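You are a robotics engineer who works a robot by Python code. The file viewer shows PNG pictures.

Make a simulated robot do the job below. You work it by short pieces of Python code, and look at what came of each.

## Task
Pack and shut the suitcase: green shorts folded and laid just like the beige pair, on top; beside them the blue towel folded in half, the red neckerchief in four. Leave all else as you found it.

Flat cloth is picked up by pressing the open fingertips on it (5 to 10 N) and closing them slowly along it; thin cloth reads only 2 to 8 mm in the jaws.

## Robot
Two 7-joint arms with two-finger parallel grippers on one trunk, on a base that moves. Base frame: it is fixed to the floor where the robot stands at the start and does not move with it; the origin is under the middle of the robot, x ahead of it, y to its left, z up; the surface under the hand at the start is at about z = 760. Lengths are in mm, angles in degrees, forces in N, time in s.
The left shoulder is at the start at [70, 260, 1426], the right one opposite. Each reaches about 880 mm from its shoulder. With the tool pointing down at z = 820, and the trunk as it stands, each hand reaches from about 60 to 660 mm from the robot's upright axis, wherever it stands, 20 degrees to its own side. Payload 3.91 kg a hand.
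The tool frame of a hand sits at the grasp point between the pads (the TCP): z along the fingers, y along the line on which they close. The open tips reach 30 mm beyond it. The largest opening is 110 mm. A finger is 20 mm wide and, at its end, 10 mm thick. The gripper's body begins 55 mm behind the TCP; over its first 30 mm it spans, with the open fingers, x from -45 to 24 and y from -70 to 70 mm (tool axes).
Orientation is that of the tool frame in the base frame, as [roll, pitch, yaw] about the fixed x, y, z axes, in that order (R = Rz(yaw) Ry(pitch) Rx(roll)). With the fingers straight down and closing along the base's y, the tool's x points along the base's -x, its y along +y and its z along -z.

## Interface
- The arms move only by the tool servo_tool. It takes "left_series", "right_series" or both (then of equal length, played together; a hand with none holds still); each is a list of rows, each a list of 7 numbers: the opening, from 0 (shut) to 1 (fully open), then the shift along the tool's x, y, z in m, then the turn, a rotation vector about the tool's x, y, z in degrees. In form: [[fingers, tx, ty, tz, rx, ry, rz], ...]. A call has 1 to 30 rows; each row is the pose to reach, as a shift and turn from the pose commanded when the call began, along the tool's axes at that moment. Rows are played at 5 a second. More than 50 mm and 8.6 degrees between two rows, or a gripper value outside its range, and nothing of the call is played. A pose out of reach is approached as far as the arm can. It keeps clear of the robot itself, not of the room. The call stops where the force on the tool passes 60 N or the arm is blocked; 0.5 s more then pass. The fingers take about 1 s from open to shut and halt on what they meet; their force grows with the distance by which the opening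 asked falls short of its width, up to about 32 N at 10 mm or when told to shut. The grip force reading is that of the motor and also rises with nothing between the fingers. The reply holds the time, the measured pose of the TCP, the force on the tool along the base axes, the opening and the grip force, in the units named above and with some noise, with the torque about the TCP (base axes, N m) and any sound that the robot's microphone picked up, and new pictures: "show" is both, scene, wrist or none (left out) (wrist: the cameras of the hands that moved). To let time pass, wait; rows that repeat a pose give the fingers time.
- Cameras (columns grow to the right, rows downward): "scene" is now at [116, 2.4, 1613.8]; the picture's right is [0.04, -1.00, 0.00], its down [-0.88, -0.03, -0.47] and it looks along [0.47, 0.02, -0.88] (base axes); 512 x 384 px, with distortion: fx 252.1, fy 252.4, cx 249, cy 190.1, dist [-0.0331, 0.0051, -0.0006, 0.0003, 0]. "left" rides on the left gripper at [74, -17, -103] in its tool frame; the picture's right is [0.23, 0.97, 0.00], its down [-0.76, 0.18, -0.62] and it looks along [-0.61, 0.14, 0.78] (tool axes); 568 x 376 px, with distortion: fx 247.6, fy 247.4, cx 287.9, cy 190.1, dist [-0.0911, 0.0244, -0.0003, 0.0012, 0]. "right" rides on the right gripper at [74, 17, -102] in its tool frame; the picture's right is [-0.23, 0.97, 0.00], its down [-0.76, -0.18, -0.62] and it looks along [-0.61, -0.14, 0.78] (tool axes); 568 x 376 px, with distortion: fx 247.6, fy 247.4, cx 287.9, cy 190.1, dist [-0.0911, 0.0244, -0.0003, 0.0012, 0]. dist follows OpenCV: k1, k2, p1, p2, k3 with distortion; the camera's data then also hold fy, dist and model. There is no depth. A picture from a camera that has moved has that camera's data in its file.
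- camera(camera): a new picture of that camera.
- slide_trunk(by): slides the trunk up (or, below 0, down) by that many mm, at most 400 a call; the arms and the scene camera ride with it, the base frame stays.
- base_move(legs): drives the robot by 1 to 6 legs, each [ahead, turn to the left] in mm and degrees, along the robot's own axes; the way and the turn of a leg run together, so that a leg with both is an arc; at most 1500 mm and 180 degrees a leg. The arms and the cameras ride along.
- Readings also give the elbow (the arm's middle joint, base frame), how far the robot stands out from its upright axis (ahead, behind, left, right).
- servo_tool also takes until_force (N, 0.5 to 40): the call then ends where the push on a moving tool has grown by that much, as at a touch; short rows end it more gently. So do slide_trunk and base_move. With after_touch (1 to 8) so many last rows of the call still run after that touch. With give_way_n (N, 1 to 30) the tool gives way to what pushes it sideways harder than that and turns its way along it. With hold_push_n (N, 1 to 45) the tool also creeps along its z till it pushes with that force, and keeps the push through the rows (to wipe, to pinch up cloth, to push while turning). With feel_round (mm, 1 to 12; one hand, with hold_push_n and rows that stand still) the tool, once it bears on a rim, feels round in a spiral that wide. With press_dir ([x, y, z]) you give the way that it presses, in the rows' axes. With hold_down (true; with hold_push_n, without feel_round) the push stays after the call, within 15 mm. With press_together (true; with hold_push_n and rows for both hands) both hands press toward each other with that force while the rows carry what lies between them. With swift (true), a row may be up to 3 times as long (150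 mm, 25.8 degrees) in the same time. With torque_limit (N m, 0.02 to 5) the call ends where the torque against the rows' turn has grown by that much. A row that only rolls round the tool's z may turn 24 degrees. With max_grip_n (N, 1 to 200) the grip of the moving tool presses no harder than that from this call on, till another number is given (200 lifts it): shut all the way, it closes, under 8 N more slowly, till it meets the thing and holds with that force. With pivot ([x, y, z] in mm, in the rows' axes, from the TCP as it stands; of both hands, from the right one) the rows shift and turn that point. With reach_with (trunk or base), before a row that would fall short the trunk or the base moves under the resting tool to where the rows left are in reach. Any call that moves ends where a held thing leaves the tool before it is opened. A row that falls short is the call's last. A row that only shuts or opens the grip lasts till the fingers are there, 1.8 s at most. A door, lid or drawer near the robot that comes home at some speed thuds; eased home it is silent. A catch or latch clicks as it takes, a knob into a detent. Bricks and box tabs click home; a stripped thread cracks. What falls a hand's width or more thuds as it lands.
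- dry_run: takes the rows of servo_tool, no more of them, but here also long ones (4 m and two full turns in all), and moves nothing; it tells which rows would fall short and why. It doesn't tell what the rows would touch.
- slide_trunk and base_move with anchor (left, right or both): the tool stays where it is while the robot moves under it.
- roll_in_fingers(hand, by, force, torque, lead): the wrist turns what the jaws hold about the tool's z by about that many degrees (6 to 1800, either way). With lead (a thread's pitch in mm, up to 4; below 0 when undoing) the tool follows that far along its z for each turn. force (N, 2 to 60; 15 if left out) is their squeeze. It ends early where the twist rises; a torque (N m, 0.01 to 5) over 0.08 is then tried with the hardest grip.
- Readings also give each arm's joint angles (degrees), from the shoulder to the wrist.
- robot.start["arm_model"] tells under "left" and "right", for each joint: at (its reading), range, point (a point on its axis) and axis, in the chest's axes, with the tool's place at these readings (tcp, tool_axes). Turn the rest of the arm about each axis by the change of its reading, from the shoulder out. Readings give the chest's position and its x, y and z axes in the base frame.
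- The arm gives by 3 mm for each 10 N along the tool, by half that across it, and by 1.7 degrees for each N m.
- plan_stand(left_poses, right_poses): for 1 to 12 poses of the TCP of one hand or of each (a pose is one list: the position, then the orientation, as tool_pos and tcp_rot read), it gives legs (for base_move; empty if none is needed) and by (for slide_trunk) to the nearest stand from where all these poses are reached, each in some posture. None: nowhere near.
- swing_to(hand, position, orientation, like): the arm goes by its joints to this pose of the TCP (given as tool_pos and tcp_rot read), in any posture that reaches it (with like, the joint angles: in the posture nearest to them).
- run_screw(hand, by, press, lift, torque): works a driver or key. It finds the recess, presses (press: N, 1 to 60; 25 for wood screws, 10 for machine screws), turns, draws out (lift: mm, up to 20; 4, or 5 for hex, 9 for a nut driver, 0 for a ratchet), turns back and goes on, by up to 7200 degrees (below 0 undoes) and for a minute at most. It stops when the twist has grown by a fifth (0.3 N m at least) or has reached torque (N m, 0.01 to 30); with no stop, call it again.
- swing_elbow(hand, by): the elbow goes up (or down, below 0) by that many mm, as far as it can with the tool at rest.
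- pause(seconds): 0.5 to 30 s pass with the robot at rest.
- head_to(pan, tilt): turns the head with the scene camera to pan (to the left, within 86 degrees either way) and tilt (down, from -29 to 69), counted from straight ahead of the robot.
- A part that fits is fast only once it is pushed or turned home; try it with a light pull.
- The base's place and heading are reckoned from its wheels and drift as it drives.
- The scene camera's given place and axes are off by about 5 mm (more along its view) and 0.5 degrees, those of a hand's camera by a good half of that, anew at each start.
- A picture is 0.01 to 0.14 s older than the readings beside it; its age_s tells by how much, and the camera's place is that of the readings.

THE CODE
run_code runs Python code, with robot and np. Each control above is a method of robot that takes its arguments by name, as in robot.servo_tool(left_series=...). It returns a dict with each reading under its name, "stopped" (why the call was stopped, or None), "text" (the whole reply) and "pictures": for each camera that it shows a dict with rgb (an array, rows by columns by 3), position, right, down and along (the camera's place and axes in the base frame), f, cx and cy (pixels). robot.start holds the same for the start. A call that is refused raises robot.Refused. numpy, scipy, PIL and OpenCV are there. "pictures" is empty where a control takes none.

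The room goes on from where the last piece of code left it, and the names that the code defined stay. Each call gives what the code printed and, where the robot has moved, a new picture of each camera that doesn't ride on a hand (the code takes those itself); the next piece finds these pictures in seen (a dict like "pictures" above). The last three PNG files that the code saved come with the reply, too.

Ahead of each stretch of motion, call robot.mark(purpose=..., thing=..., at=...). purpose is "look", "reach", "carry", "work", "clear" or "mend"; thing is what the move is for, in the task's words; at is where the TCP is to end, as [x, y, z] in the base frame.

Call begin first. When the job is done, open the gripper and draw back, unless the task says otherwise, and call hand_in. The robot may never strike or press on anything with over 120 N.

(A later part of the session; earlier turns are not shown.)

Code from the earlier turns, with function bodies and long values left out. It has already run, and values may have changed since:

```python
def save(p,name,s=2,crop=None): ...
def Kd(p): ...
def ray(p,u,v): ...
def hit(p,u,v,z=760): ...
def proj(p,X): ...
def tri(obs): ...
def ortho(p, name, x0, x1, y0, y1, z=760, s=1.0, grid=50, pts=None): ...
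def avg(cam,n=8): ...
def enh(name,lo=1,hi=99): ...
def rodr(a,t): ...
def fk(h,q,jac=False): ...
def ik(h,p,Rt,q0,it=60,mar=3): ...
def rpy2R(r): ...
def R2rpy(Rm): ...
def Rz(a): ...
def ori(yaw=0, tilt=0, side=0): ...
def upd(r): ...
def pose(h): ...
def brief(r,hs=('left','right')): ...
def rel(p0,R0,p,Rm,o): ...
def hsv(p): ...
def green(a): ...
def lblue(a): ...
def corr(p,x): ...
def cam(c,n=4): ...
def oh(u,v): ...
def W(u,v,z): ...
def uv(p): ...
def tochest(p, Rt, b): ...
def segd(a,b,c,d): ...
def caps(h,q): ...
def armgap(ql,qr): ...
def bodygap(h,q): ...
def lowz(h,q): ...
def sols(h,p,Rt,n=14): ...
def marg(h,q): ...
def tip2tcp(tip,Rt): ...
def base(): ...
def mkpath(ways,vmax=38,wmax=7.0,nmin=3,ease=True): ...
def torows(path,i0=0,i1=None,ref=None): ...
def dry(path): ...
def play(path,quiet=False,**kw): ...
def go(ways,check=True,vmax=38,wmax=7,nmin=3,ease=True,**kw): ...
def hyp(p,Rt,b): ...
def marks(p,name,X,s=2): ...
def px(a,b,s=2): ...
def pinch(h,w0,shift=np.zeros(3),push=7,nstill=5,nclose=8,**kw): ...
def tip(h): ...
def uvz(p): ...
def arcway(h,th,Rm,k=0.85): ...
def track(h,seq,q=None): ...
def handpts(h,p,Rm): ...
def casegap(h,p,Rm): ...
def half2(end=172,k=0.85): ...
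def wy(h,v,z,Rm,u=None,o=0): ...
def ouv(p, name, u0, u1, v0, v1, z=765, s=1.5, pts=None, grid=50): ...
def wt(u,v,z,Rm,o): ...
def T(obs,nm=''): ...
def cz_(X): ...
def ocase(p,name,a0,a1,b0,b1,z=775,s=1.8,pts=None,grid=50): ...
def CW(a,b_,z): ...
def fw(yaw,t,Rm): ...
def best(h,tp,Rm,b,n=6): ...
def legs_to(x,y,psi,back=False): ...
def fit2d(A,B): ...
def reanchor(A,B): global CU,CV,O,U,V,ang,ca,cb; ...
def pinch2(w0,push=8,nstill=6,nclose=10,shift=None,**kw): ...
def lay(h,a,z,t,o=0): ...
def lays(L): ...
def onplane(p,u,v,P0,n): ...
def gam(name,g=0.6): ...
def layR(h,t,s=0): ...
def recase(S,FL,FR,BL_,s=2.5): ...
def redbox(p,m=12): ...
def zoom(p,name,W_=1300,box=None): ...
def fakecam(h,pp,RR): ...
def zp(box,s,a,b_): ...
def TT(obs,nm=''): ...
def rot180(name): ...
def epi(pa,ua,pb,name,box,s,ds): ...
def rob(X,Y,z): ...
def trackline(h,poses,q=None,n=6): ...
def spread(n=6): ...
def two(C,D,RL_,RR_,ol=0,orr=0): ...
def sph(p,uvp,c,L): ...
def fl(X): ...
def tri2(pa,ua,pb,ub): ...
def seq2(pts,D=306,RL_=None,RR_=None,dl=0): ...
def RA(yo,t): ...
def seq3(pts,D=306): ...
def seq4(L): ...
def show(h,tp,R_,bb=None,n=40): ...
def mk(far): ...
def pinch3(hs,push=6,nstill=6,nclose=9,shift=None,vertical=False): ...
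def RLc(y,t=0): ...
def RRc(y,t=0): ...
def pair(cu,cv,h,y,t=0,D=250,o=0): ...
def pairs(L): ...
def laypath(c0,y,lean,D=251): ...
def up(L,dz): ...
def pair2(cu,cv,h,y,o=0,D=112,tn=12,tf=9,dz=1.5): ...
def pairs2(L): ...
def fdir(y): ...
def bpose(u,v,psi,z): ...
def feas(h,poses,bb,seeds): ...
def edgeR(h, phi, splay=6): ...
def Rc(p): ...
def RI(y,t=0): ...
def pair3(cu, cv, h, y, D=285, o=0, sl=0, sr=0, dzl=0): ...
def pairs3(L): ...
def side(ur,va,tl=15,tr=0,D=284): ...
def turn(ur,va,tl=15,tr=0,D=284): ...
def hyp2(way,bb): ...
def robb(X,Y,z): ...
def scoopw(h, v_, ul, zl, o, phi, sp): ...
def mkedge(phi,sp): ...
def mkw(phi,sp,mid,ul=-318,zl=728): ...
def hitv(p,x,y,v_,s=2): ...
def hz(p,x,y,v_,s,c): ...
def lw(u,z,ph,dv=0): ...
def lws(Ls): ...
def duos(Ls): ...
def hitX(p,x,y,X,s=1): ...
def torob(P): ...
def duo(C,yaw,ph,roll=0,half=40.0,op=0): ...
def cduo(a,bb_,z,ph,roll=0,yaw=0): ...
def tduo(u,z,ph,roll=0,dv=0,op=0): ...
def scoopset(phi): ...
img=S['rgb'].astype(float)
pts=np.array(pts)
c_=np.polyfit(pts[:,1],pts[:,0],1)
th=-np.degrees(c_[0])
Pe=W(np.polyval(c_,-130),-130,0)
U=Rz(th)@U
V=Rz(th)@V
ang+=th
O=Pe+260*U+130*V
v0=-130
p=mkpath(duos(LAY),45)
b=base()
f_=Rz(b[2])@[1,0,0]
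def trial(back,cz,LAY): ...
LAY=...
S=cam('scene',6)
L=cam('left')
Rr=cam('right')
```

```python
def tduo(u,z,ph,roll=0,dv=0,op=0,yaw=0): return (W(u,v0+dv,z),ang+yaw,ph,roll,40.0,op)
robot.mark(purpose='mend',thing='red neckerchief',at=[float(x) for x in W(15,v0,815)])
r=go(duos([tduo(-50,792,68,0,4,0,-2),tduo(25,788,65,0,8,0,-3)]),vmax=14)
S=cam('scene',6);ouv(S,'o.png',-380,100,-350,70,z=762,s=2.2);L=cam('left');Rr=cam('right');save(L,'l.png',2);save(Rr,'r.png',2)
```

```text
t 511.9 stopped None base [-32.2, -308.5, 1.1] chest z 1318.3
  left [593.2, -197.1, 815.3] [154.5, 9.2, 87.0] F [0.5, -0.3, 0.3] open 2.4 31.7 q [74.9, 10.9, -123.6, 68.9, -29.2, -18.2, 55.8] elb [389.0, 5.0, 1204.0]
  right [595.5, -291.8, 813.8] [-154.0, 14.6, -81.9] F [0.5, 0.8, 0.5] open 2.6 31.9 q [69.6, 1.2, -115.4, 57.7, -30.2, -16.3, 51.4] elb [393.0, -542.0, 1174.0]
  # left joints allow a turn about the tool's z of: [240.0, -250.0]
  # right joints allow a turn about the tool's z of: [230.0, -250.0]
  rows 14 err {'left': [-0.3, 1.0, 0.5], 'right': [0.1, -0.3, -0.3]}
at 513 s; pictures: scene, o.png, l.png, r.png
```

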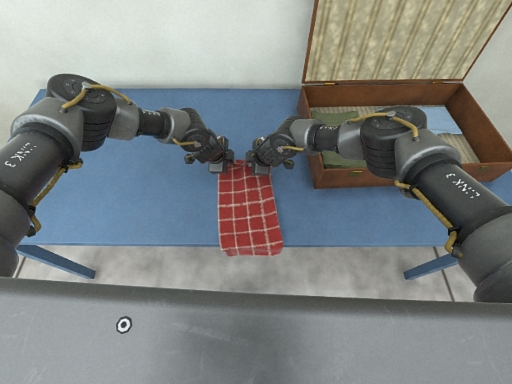

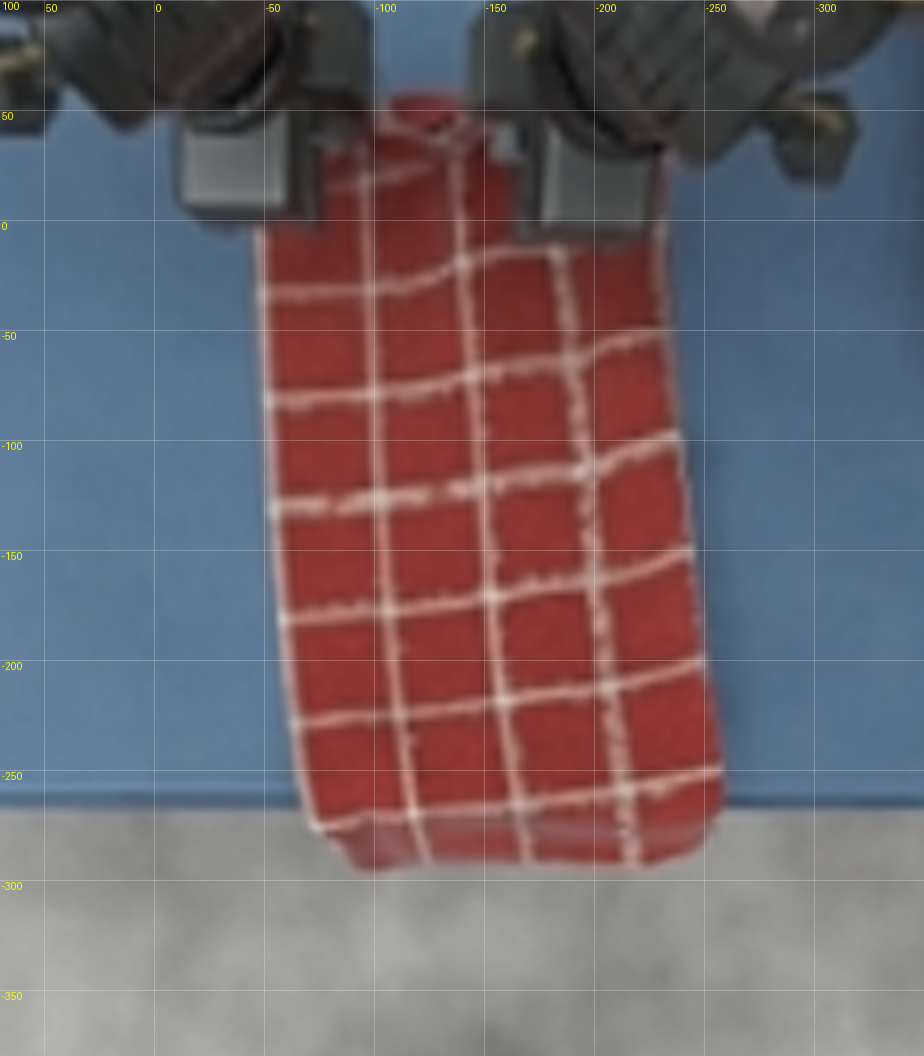

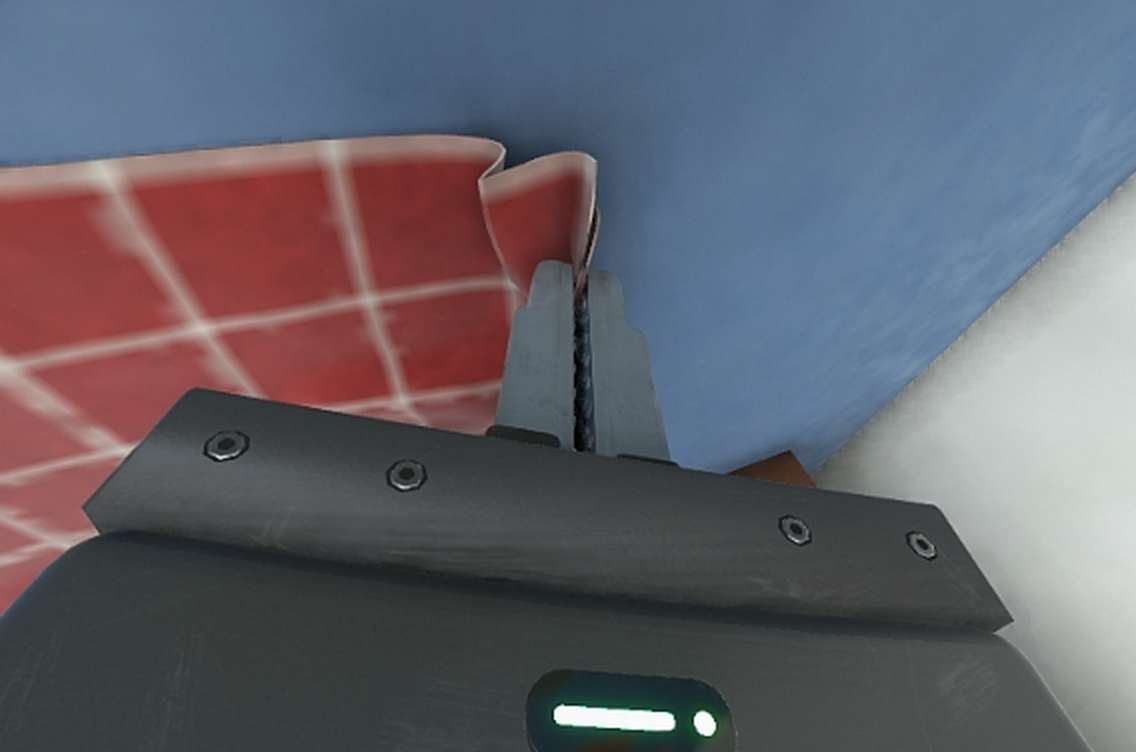

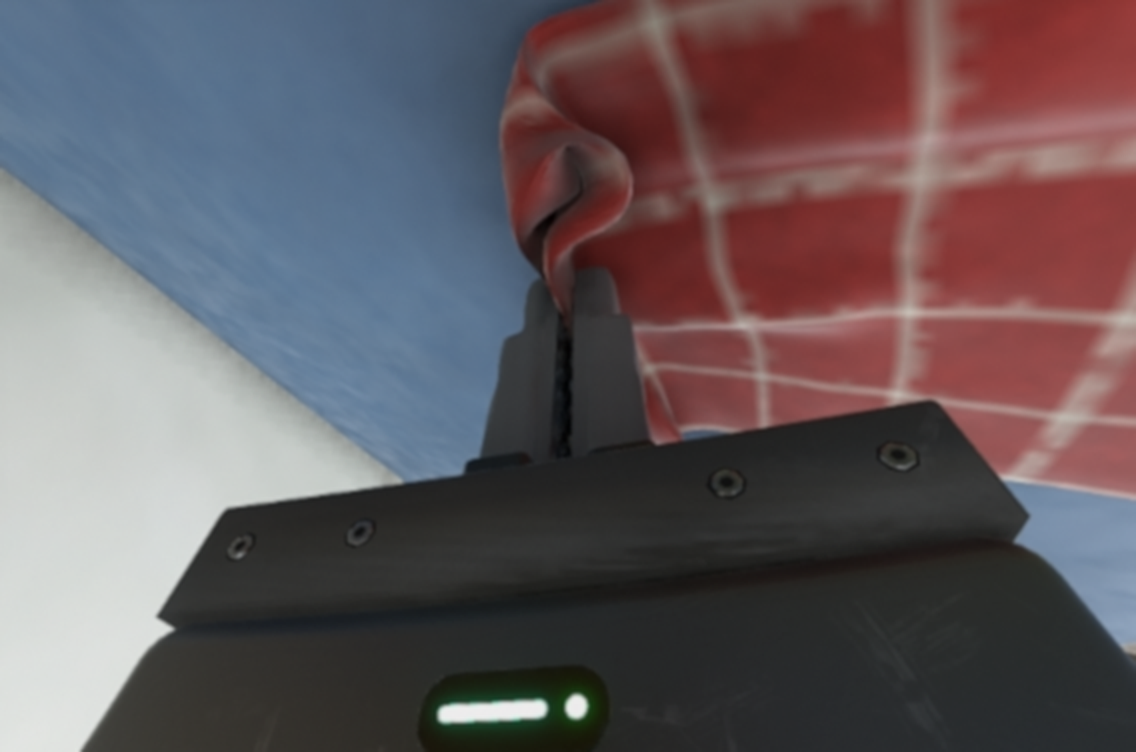

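```python
b=base();f_=Rz(b[2])@[1,0,0]
A1=[tduo(40,790,65,0,9,0,-3),tduo(12,845,68,0,6,0,-1),tduo(-55,885,72,0,0,0,3),tduo(-90,893,72,0,-5,0,5)]
print(dry(mkpath(duos(A1),20))[:150])
def A2f(ph): return [tduo(-180,872,65,0,-15,0,8),tduo(-220,835,58,0,-20,0,9),tduo(-247,797,ph+3,0,-24,0,10),tduo(-262,776,ph,0,-25,0,10)]
def scoop2(phi):
    w={}
    for h,v_,sp_ in (('left',-112,10),('right',-197,16)):
        w[h]=[scoopw(h,v_,-305,735,85,phi,sp_),scoopw(h,v_,-270,705,100,phi,sp_),scoopw(h,v_,-267,750,45,phi,sp_),scoopw(h,v_,-265,770,0,phi,sp_),wt(-200,v_,900,edgeR(h,65,sp_),0)]
    return w
for back,cz in [(0,1318),(55,1318),(75,1318),(55,1380),(75,1380)]:
  for ph in (45,52):
    bb=(b[0]-back*f_[0],b[1]-back*f_[1],b[2],cz)
    w=duos(A2f(ph));s2=scoop2(ph);w={h:w[h]+s2[h] for h in w};w={h:[hyp2(q,bb) for q in w[h]] for h in w}
    w0=duos(A1[1:]);w={h:w0[h]+w[h] for h in w}
    p=mkpath(w,35);print(back,cz,ph,len(p['left']),dry(p)[:140])
```

```text
every row is in reach
0 1318 45 25 left hand would fall short: row 13, 14, 15, 16, 17, 18, 19, 20, 21 (row 13: joint 2, 3, 5 at its end (1 is at the shoulder); short by 18.0 m
0 1318 52 25 left hand would fall short: row 14, 15, 16 (row 14: joint 2, 3, 5 at its end (1 is at the shoulder); short by 31.0 mm and 3.0 degrees; anoth
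55 1318 45 23 left hand would fall short: row 12, 13, 14 (row 12: joint 3, 5 at its end (1 is at the shoulder); short by 7.0 mm and 1.0 degrees; another p
55 1318 52 23 every row is in reach
75 1318 45 23 every row is in reach
75 1318 52 23 every row is in reach
55 1380 45 25 every row is in reach
55 1380 52 25 every row is in reach
75 1380 45 24 every row is in reach
75 1380 52 24 every row is in reach
at 513 s; pictures: scene
```

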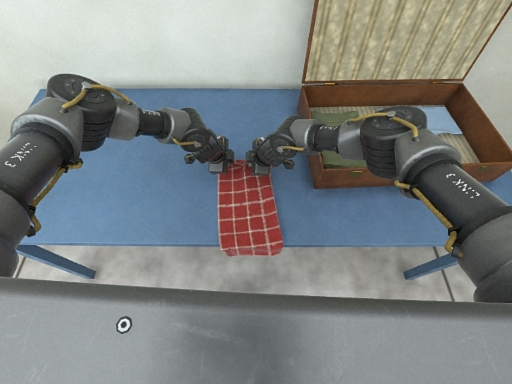

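```python
robot.mark(purpose='work',thing='red neckerchief',at=[float(x) for x in W(-240,-150,835)])
r=go(duos([tduo(41,788,65,0,9,0,-3)]),vmax=8)
r=go(duos([tduo(14,842,68,0,6,0,-1),tduo(-52,886,70,0,0,0,3)]),vmax=16)
r=upd(robot.base_move(legs=[[-80,0]]));b=base()
print(uvz(tip('left')),uvz(tip('right')))
r=go(duos([tduo(-183,870,65,0,-15,0,8),tduo(-222,835,58,0,-20,0,10),tduo(-246,803,54,0,-23,0,11)]),vmax=14)
S=cam('scene',6);ouv(S,'o.png',-380,0,-350,70,z=765,s=2.2);L=cam('left');Rr=cam('right');save(L,'l.png',2);save(Rr,'r.png',2)
```

```text
t 513.9 stopped None base [-32.2, -308.5, 1.1] chest z 1318.3
  left [609.0, -196.3, 815.0] [154.7, 8.8, 86.5] F [0.9, -0.2, 0.4] open 2.4 32.4 q [74.6, 9.4, -123.5, 64.0, -29.4, -14.8, 53.9] elb [390.0, -5.0, 1202.0]
  right [611.1, -289.4, 814.5] [-154.1, 14.6, -82.4] F [0.4, 0.3, 0.7] open 2.6 32.4 q [69.2, -0.8, -115.0, 52.0, -30.5, -13.0, 50.1] elb [391.0, -528.0, 1172.0]
  # left joints allow a turn about the tool's z of: [240.0, -260.0]
  # right joints allow a turn about the tool's z of: [230.0, -250.0]
  rows 3 err {'left': [-0.4, -0.3, 0.2], 'right': [-0.2, 0.0, 0.4]}
t 516.7 stopped None base [-32.2, -308.5, 1.1] chest z 1317.0
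  left [515.1, -212.1, 913.4] [159.4, 9.8, 93.4] F [0.6, -0.4, 0.4] open 2.4 32.0 q [86.0, 15.1, -117.8, 97.1, -48.9, -26.4, 81.2] elb [400.0, 31.0, 1277.0]
  right [526.9, -305.3, 913.6] [-159.2, 14.8, -77.4] F [1.0, 0.7, 1.0] open 2.6 32.1 q [81.7, 10.4, -111.5, 88.2, -44.1, -20.2, 63.7] elb [415.0, -601.0, 1251.0]
  # left joints allow a turn about the tool's z of: [270.0, -100.0]
  # right joints allow a turn about the tool's z of: [140.0, -250.0]
  rows 11 err {'left': [0.1, 0.7, -0.4], 'right': [0.3, 0.2, 0.5]}
[-131.8  -85.1  884.6] [-127. -165.  885.]
t 522.0 stopped None base [-112.0, -313.3, 1.4] chest z 1316.8
  left [309.3, -254.2, 827.9] [143.6, 7.9, 98.7] F [1.4, 0.2, 0.3] open 2.4 31.9 q [69.3, -4.0, -127.3, 102.2, -75.1, -63.0, 127.5] elb [297.0, -94.0, 1166.0]
  right [333.7, -343.8, 827.2] [-142.8, 12.7, -65.7] F [0.7, 0.1, 0.6] open 2.6 31.5 q [64.7, 21.2, -122.7, 106.2, -5.8, -51.4, 28.1] elb [287.0, -676.0, 1147.0]
  # left joints allow a turn about the tool's z of: [310.0, -280.0]
  # right joints allow a turn about the tool's z of: [240.0, -220.0]
  rows 15 err {'left': [-0.8, -0.5, 1.0], 'right': [-1.0, 0.1, 0.9]}
at 522 s; pictures: scene, o.png, l.png, r.png
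```

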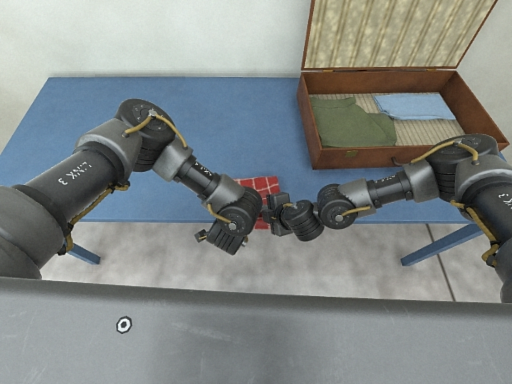

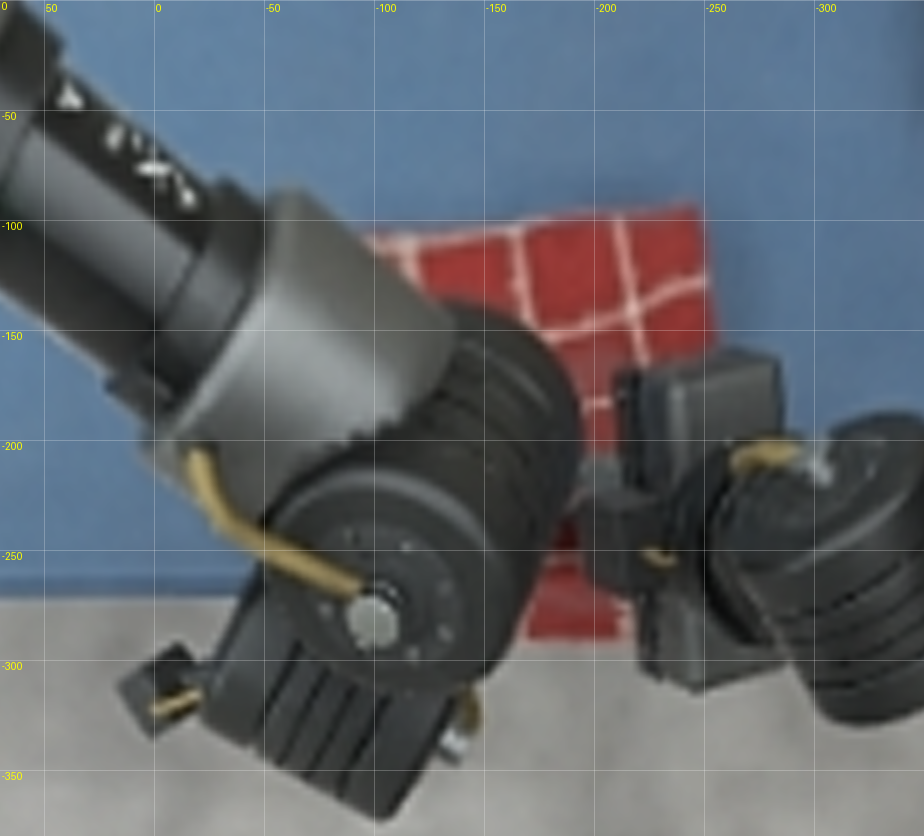

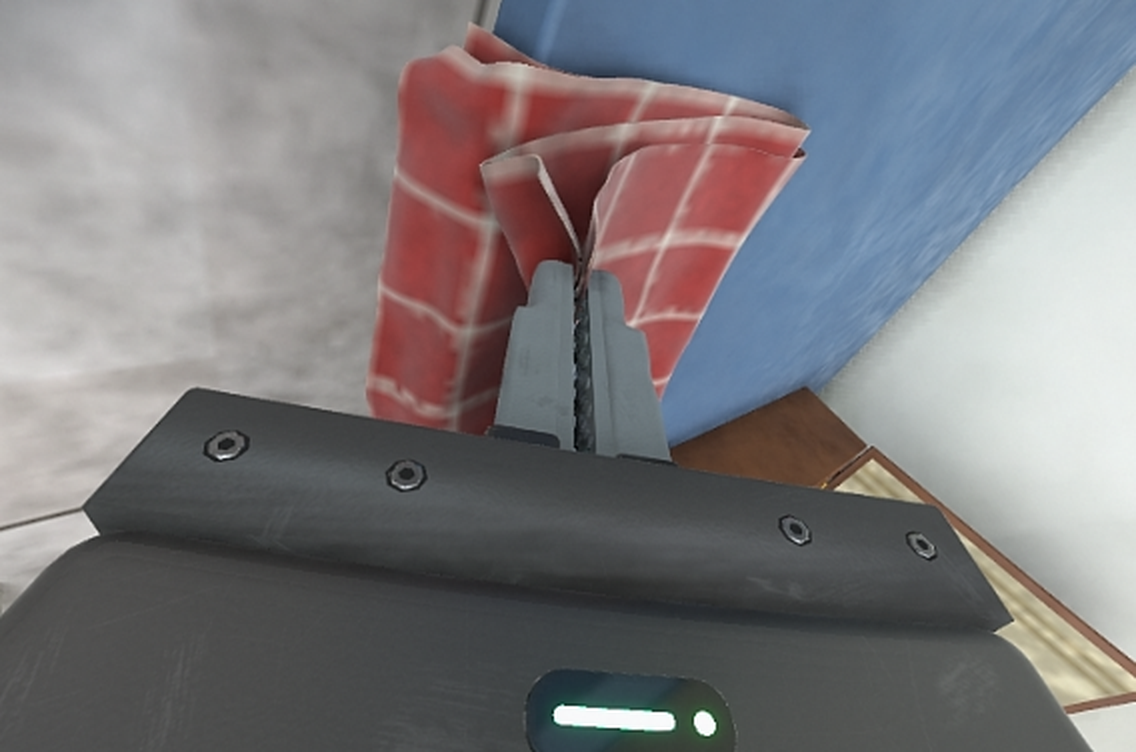

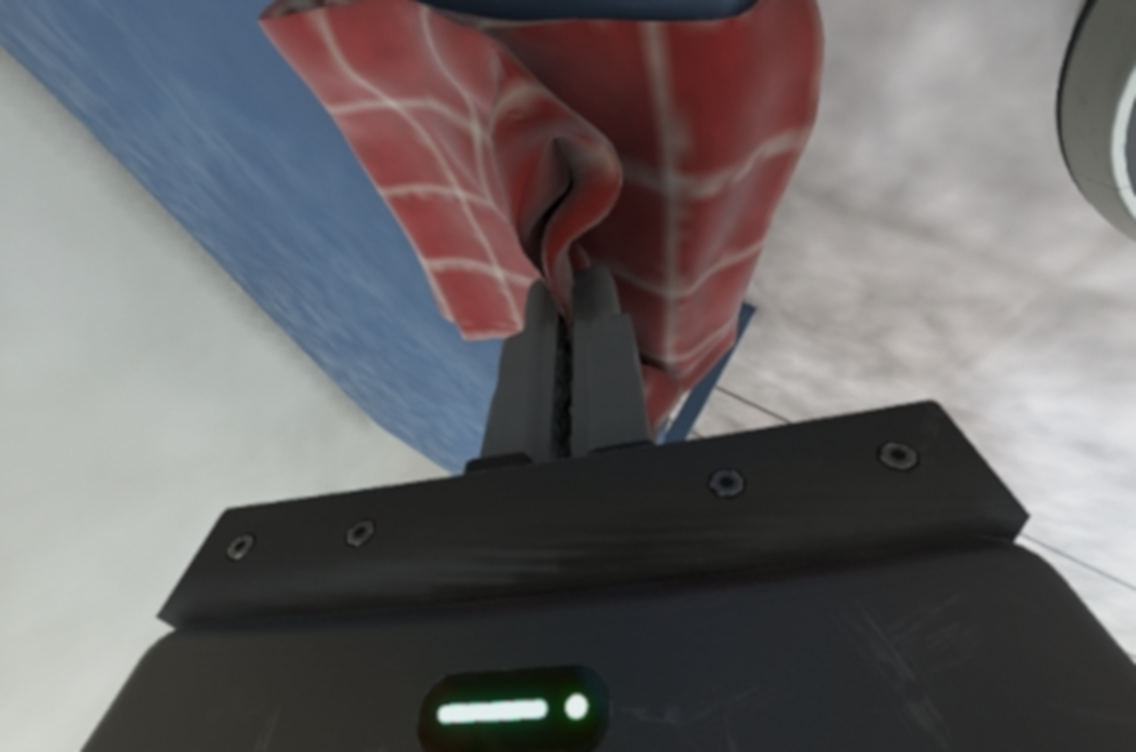

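```python
def hu(p,x,y,z,s=2): return np.round(uvz(hit(p,*px(x,y,s),z)),1).tolist()
print('lower 7th line L',[hu(L,*q,766) for q in [(520,68),(485,222),(462,330),(455,415)]])
print('lower free edge near',[hu(L,*q,765) for q in [(640,88),(730,100),(808,130)]],' far corner',hu(L,470,25,750),hu(L,545,65,762))
print('lower 7th line R',[hu(Rr,*q,766) for q in [(655,25),(672,190),(672,295),(672,357)]])
print('fold crest L',[hu(L,*q,770) for q in [(808,130),(803,152),(740,240),(698,318),(665,385)]])
print('fold crest R',[hu(Rr,*q,770) for q in [(262,18),(330,110),(380,192),(428,265),(455,320)]])
print('edge',hu(L,545,45,760),hu(L,560,5,760))
print(uvz(tip('left')),uvz(tip('right')))
w=duos([tduo(-262,783,52,0,-25,0,11),tduo(-270,773,50,0,-26,0,11)])
for phi_ in (45,50):
    s2=scoop2(phi_);w2={h:w[h]+s2[h] for h in w};p=mkpath(w2,20);print(phi_,len(p['left']),dry(p)[:200])
```

```text
lower 7th line L [[-269.3, -65.1, 766.0], [-266.1, -111.6, 766.0], [-262.7, -158.4, 766.0], [-253.4, -212.3, 766.0]]
lower free edge near [[-223.6, -61.9, 765.0], [-176.8, -56.6, 765.0], [-110.1, -57.1, 765.0]]  far corner [-277.4, -61.4, 750.0] [-259.1, -63.6, 762.0]
lower 7th line R [[-240.7, -256.8, 766.0], [-249.5, -213.2, 766.0], [-254.5, -167.6, 766.0], [-258.9, -128.2, 766.0]]
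fold crest L [[-119.8, -56.3, 770.0], [-112.0, -65.7, 770.0], [-117.1, -114.6, 770.0], [-107.5, -168.6, 770.0], [-92.0, -230.9, 770.0]]
fold crest R [[-78.1, -235.2, 770.0], [-94.1, -201.1, 770.0], [-102.4, -160.5, 770.0], [-115.0, -115.3, 770.0], [-117.0, -65.8, 770.0]]
edge [-259.6, -59.1, 760.0] [-258.9, -48.9, 760.0]
[-254.5 -114.2  804. ] [-239.3 -192.3  803.9]
45 23 every row is in reach
50 22 every row is in reach
at 522 s; pictures: scene
```

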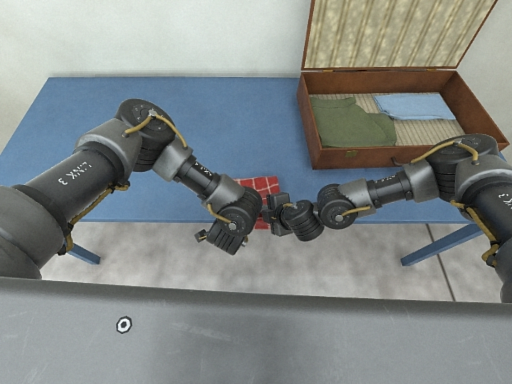

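```python
robot.mark(purpose='work',thing='red neckerchief',at=[float(x) for x in W(-292,-154,800)])
r=go(duos([tduo(-263,786,51,0,-24,0,13),tduo(-274,777,48,0,-25,0,14)]),vmax=8)
S=cam('scene',6);ouv(S,'o.png',-380,0,-350,70,z=765,s=2.2);L=cam('left');Rr=cam('right');save(L,'l.png',2);save(Rr,'r.png',2)
print(uvz(tip('left')),uvz(tip('right')))
```

```text
t 523.9 stopped None base [-112.0, -313.3, 1.4] chest z 1316.5
  left [279.3, -259.6, 798.2] [138.0, 7.7, 101.5] F [1.6, 0.4, 0.3] open 2.4 32.0 q [66.8, -21.3, -146.7, 95.9, -83.0, -58.6, 158.3] elb [263.0, -197.0, 1156.0]
  right [307.5, -348.4, 798.5] [-137.0, 11.8, -60.9] F [0.3, 0.7, 1.1] open 2.6 31.7 q [54.9, 24.0, -124.7, 104.4, 18.3, -50.2, 1.1] elb [249.0, -695.0, 1097.0]
  # left joints allow a turn about the tool's z of: [330.0, -10.0]
  # right joints allow a turn about the tool's z of: [250.0, -190.0]
  rows 7 err {'left': [1.2, 0.3, -0.8], 'right': [0.1, 0.3, 0.1]}
[-282.6 -116.   776.1] [-264.3 -193.5  777. ]
at 524 s; pictures: scene, o.png, l.png, r.png
```

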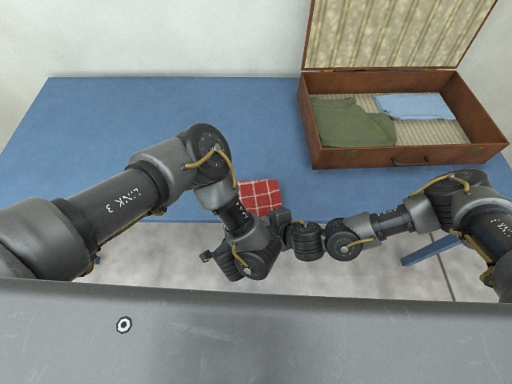

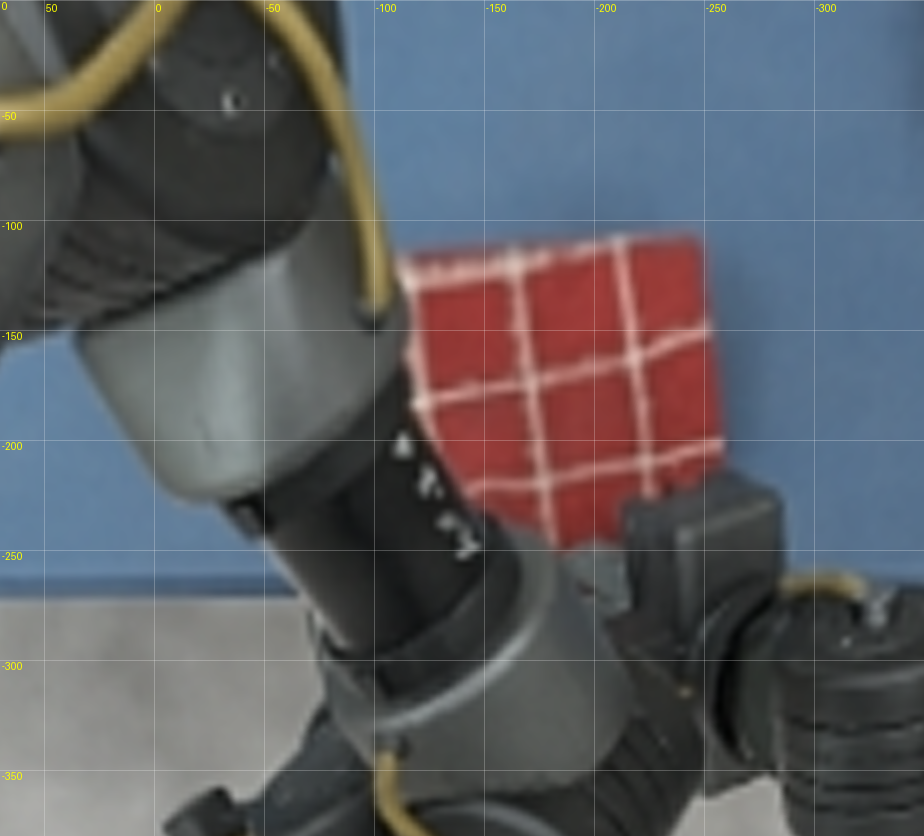

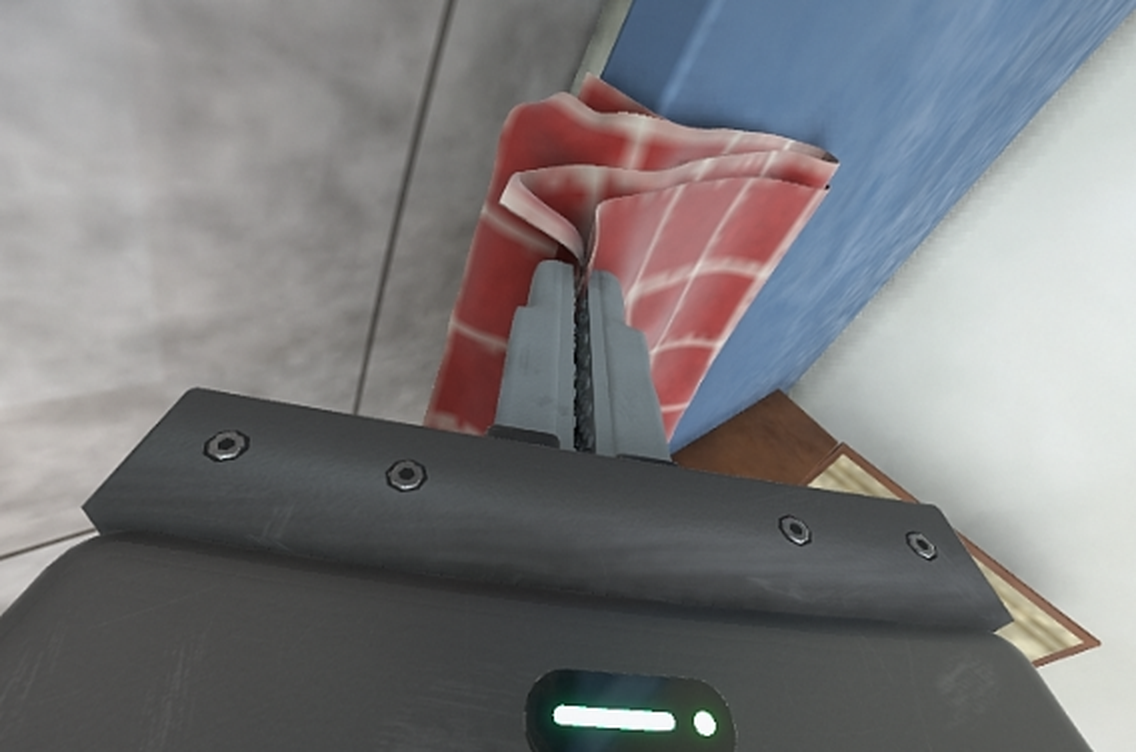

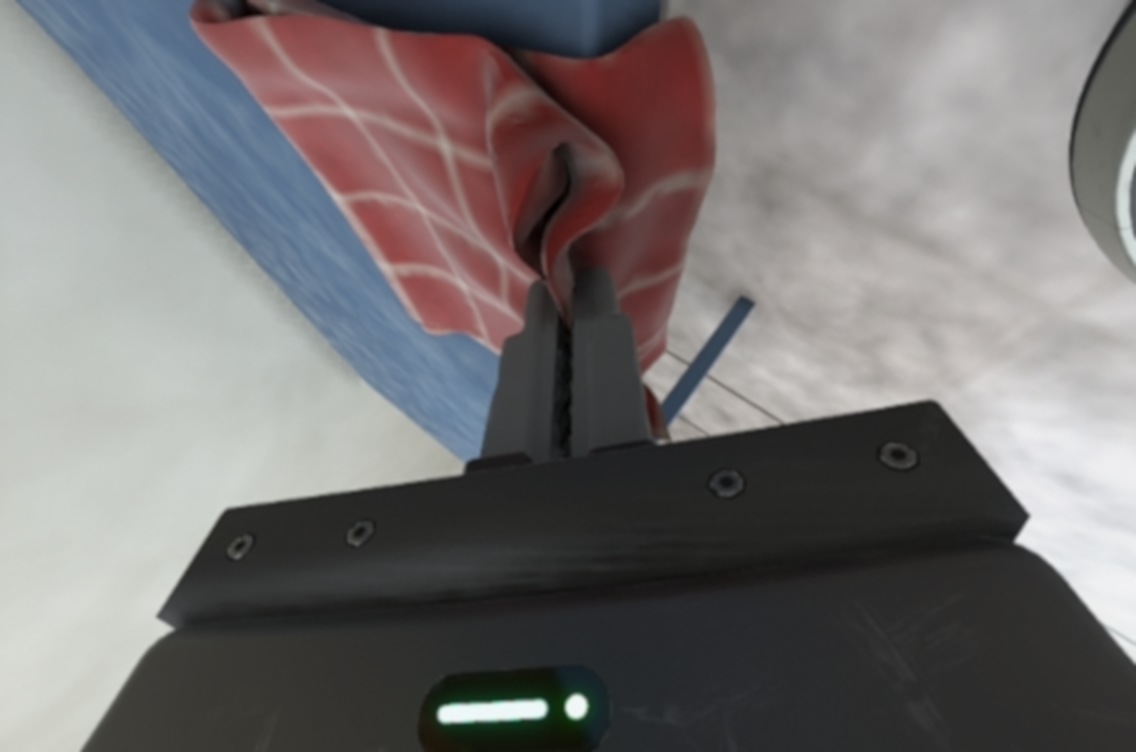

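```python
def sw(h,v_,ul,zl,o,ph,sp_,yw=3):
    R_=Rz(yw)@edgeR(h,ph,sp_); a_=np.radians(ph)
    return wt(ul+o/2*np.sin(a_),v_,zl+o/2*np.cos(a_),R_,o)
w={'left':[sw('left',-116,-293,769,22,48,10,12),sw('left',-114,-312,757,55,47,10,7),sw('left',-112,-322,725,90,45,10,3)],
   'right':[sw('right',-194,-276,772,22,48,16,12),sw('right',-197,-302,760,55,47,16,7),sw('right',-199,-315,728,90,45,16,3)]}
s2=scoop2(45);print(dry(mkpath({h:w[h]+s2[h][1:] for h in w},20))[:200])
robot.mark(purpose='reach',thing='red neckerchief',at=[float(x) for x in W(-308,-155,778)])
r=go(w,vmax=10)
S=cam('scene',6);ouv(S,'o.png',-380,0,-350,70,z=765,s=2.2);L=cam('left');Rr=cam('right');save(L,'l.png',2);save(Rr,'r.png',2)
print(uvz(tip('left')),uvz(tip('right')))
```

```text
left hand would fall short: row 2, 3 (row 2: joint 3, 5 at its end (1 is at the shoulder); short by 9.0 mm and 4.0 degrees; another posture of the arm reaches the last pose; with reach_with the robot 
NOT MOVED: left hand would fall short: row 2, 3 (row 2: joint 3, 5 at its end (1 is at the shoulder); short by 8.0 mm and 3.0 degrees; another posture of the arm reaches the last pose; with reach_with the robot looks for a place from which the rows are in reach)
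[-282.6 -116.   776.1] [-264.3 -193.5  777. ]
at 524 s; pictures: scene, o.png, l.png, r.png
```

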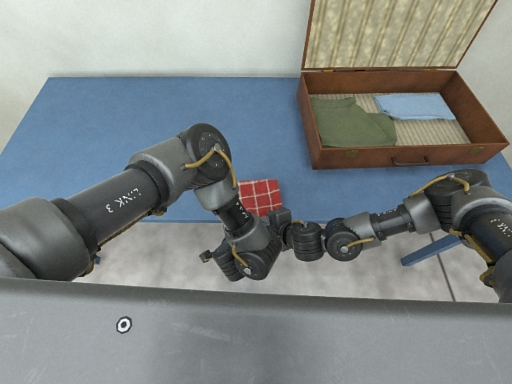

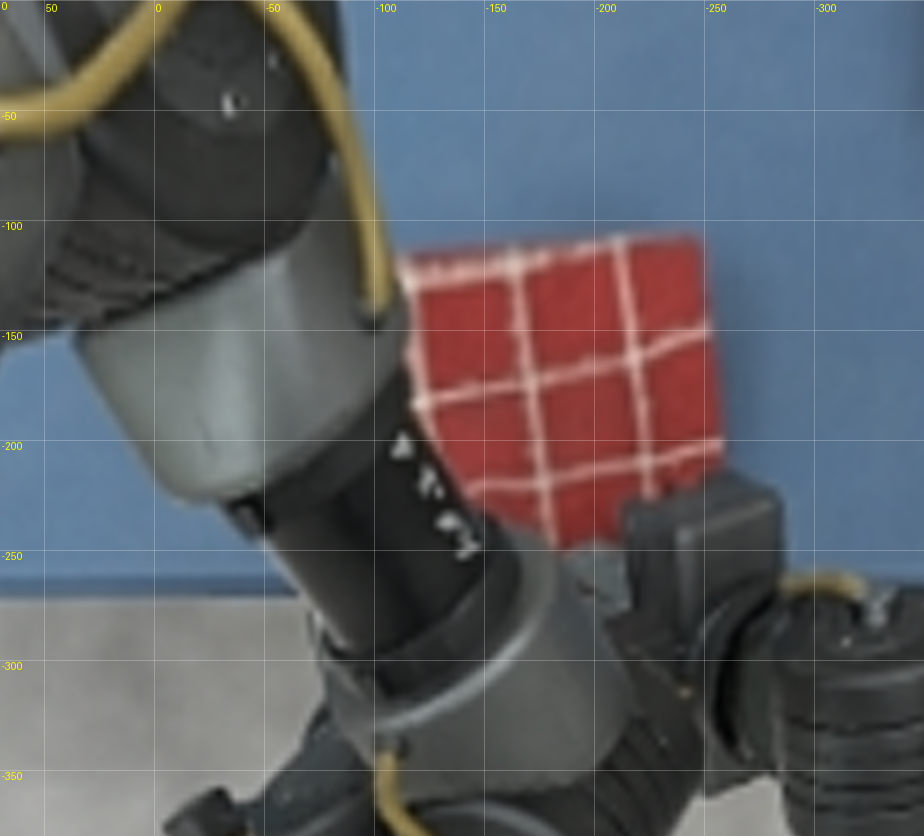

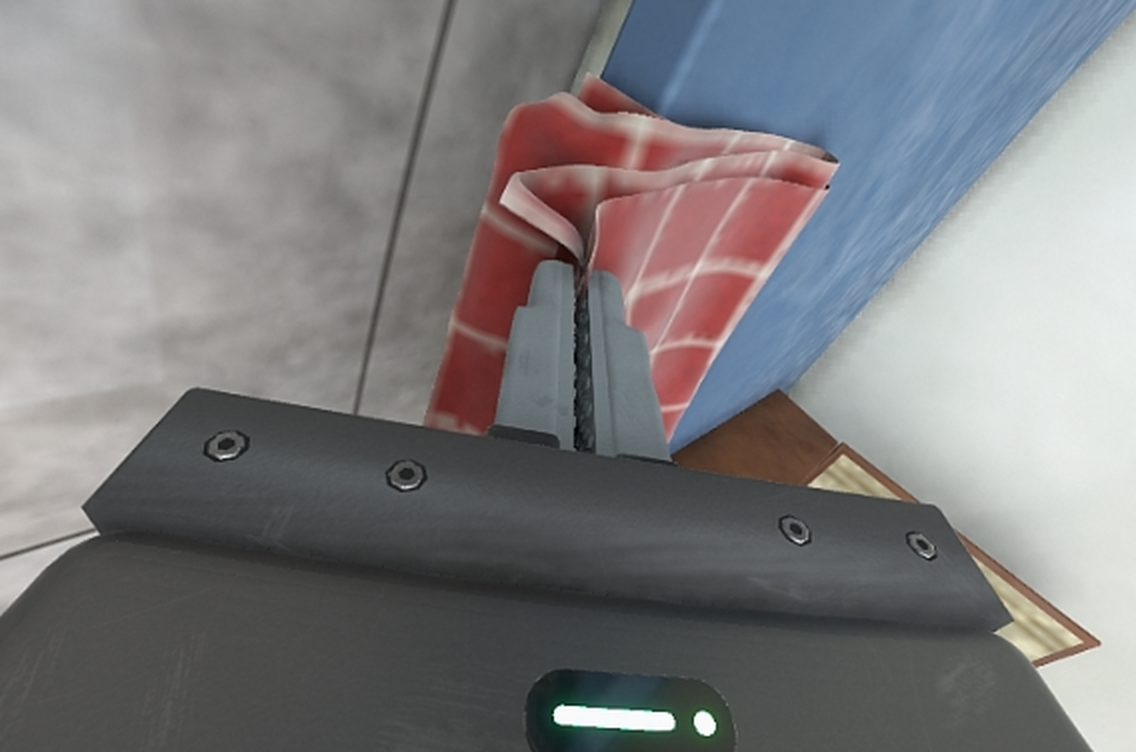

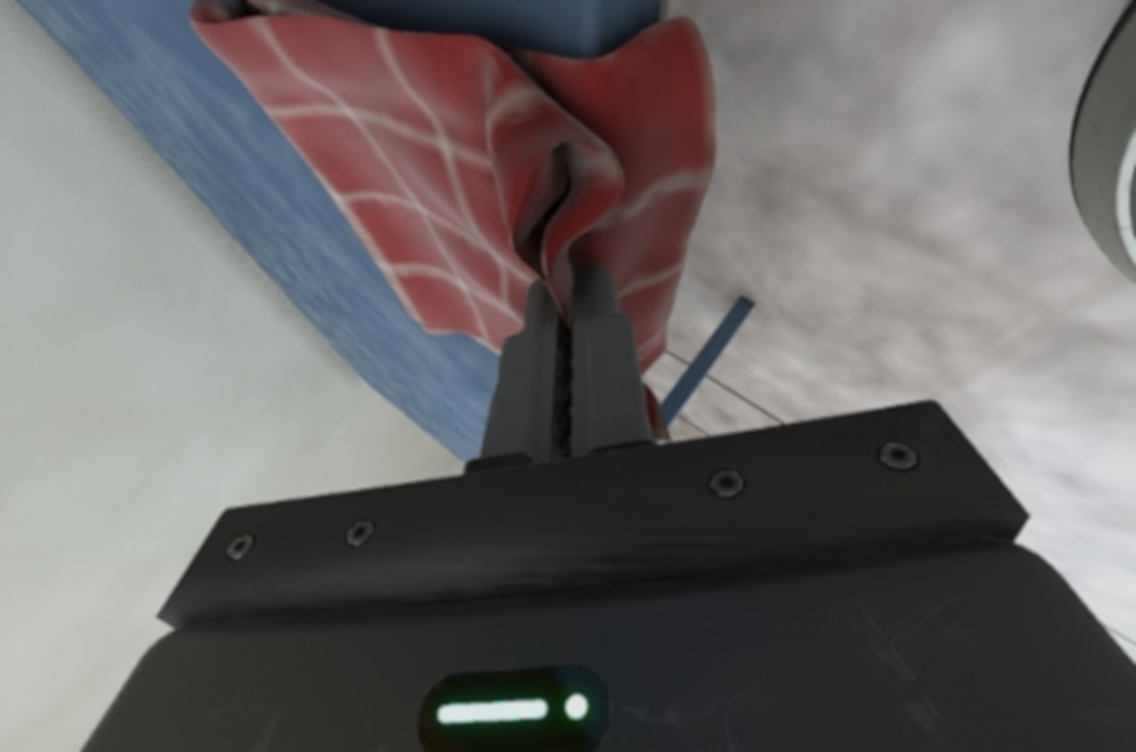

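```python
print(robot.start['arm_model']['left'] if False else [j['range'] for j in robot.start['arm_model']['left']['joints']] if 'joints' in robot.start['arm_model']['left'] else robot.start['arm_model']['left'].keys())
b=base()
show('left',tip('left'),pose('left')[1],b,60)
print()
for yw1,ph1 in ((6,48),(3,50),(0,52),(8,54),(3,56)):
    w={'left':[sw('left',-116,-290,770,16,ph1,10,yw1),sw('left',-114,-312,757,55,ph1,10,min(yw1,3)),sw('left',-112,-322,725,90,47,10,0)],
   'right':[sw('right',-194,-274,772,16,48,16,12),sw('right',-197,-302,760,55,47,16,7),sw('right',-199,-315,728,90,45,16,3)]}
    print(yw1,ph1,dry(mkpath({h:w[h]+s2[h][1:] for h in w},20))[:120])
```

```text
dict_keys(['at', 'range', 'point', 'axis', 'slides', 'tcp', 'tool_axes'])
    [  48.    3. -138.   96.   81.  -92.  -21.]
    [  48.   13. -114.  103.   -9.  -90.   46.]
    [  8.   5. -77.  96.  81. -57. -81.]
    [  5.   3. -71.  97.  77. -54. -84.]
    [ -13.  -11.  -41.  100.   55.  -39. -101.]
    [ -19.  -20.  -29.  101.   45.  -35. -109.]
    [ -19.  -20.  -29.  101.   45.  -35. -109.]
    [ -19.  -20.  -29.  101.   45.  -35. -109.]

6 48 every row is in reach
3 50 every row is in reach
0 52 every row is in reach
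8 54 every row is in reach
3 56 every row is in reach
at 524 s; pictures: scene
```

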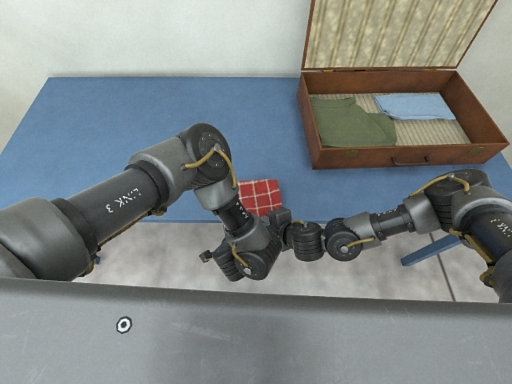

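```python
w={'left':[sw('left',-116,-290,770,16,50,10,4),sw('left',-114,-312,757,55,49,10,1),sw('left',-112,-322,725,90,47,10,0)],
   'right':[sw('right',-194,-274,772,16,48,16,12),sw('right',-197,-302,760,55,47,16,7),sw('right',-199,-315,728,90,45,16,3)]}
robot.mark(purpose='reach',thing='red neckerchief',at=[float(x) for x in W(-308,-155,778)])
r=go(w,vmax=10,wmax=3)
S=cam('scene',6);ouv(S,'o.png',-380,0,-350,70,z=765,s=2.2);L=cam('left');Rr=cam('right');save(L,'l.png',2);save(Rr,'r.png',2)
print(uvz(tip('left')),uvz(tip('right')))
```

```text
t 526.5 stopped None base [-112.0, -313.3, 1.4] chest z 1316.6
  left [271.2, -250.7, 778.2] [136.0, 7.1, 87.2] F [1.1, 0.0, 0.7] open 90.1 0.1 q [65.0, -12.1, -146.5, 99.0, -64.6, -74.3, 127.8] elb [275.0, -140.0, 1138.0]
  right [285.9, -352.3, 780.2] [-133.8, 11.2, -71.3] F [1.2, 0.6, 1.0] open 90.3 0.1 q [43.9, 21.4, -124.2, 101.5, 43.6, -57.5, -16.1] elb [205.0, -680.0, 1044.0]
  # left joints allow a turn about the tool's z of: [300.0, -270.0]
  # right joints allow a turn about the tool's z of: [260.0, -180.0]
  rows 9 err {'left': [-1.1, 0.5, 0.9], 'right': [0.4, -0.3, -0.0]}
[-289.9 -111.4  756.8] [-282.8 -199.2  759.8]
at 527 s; pictures: scene, o.png, l.png, r.png
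```

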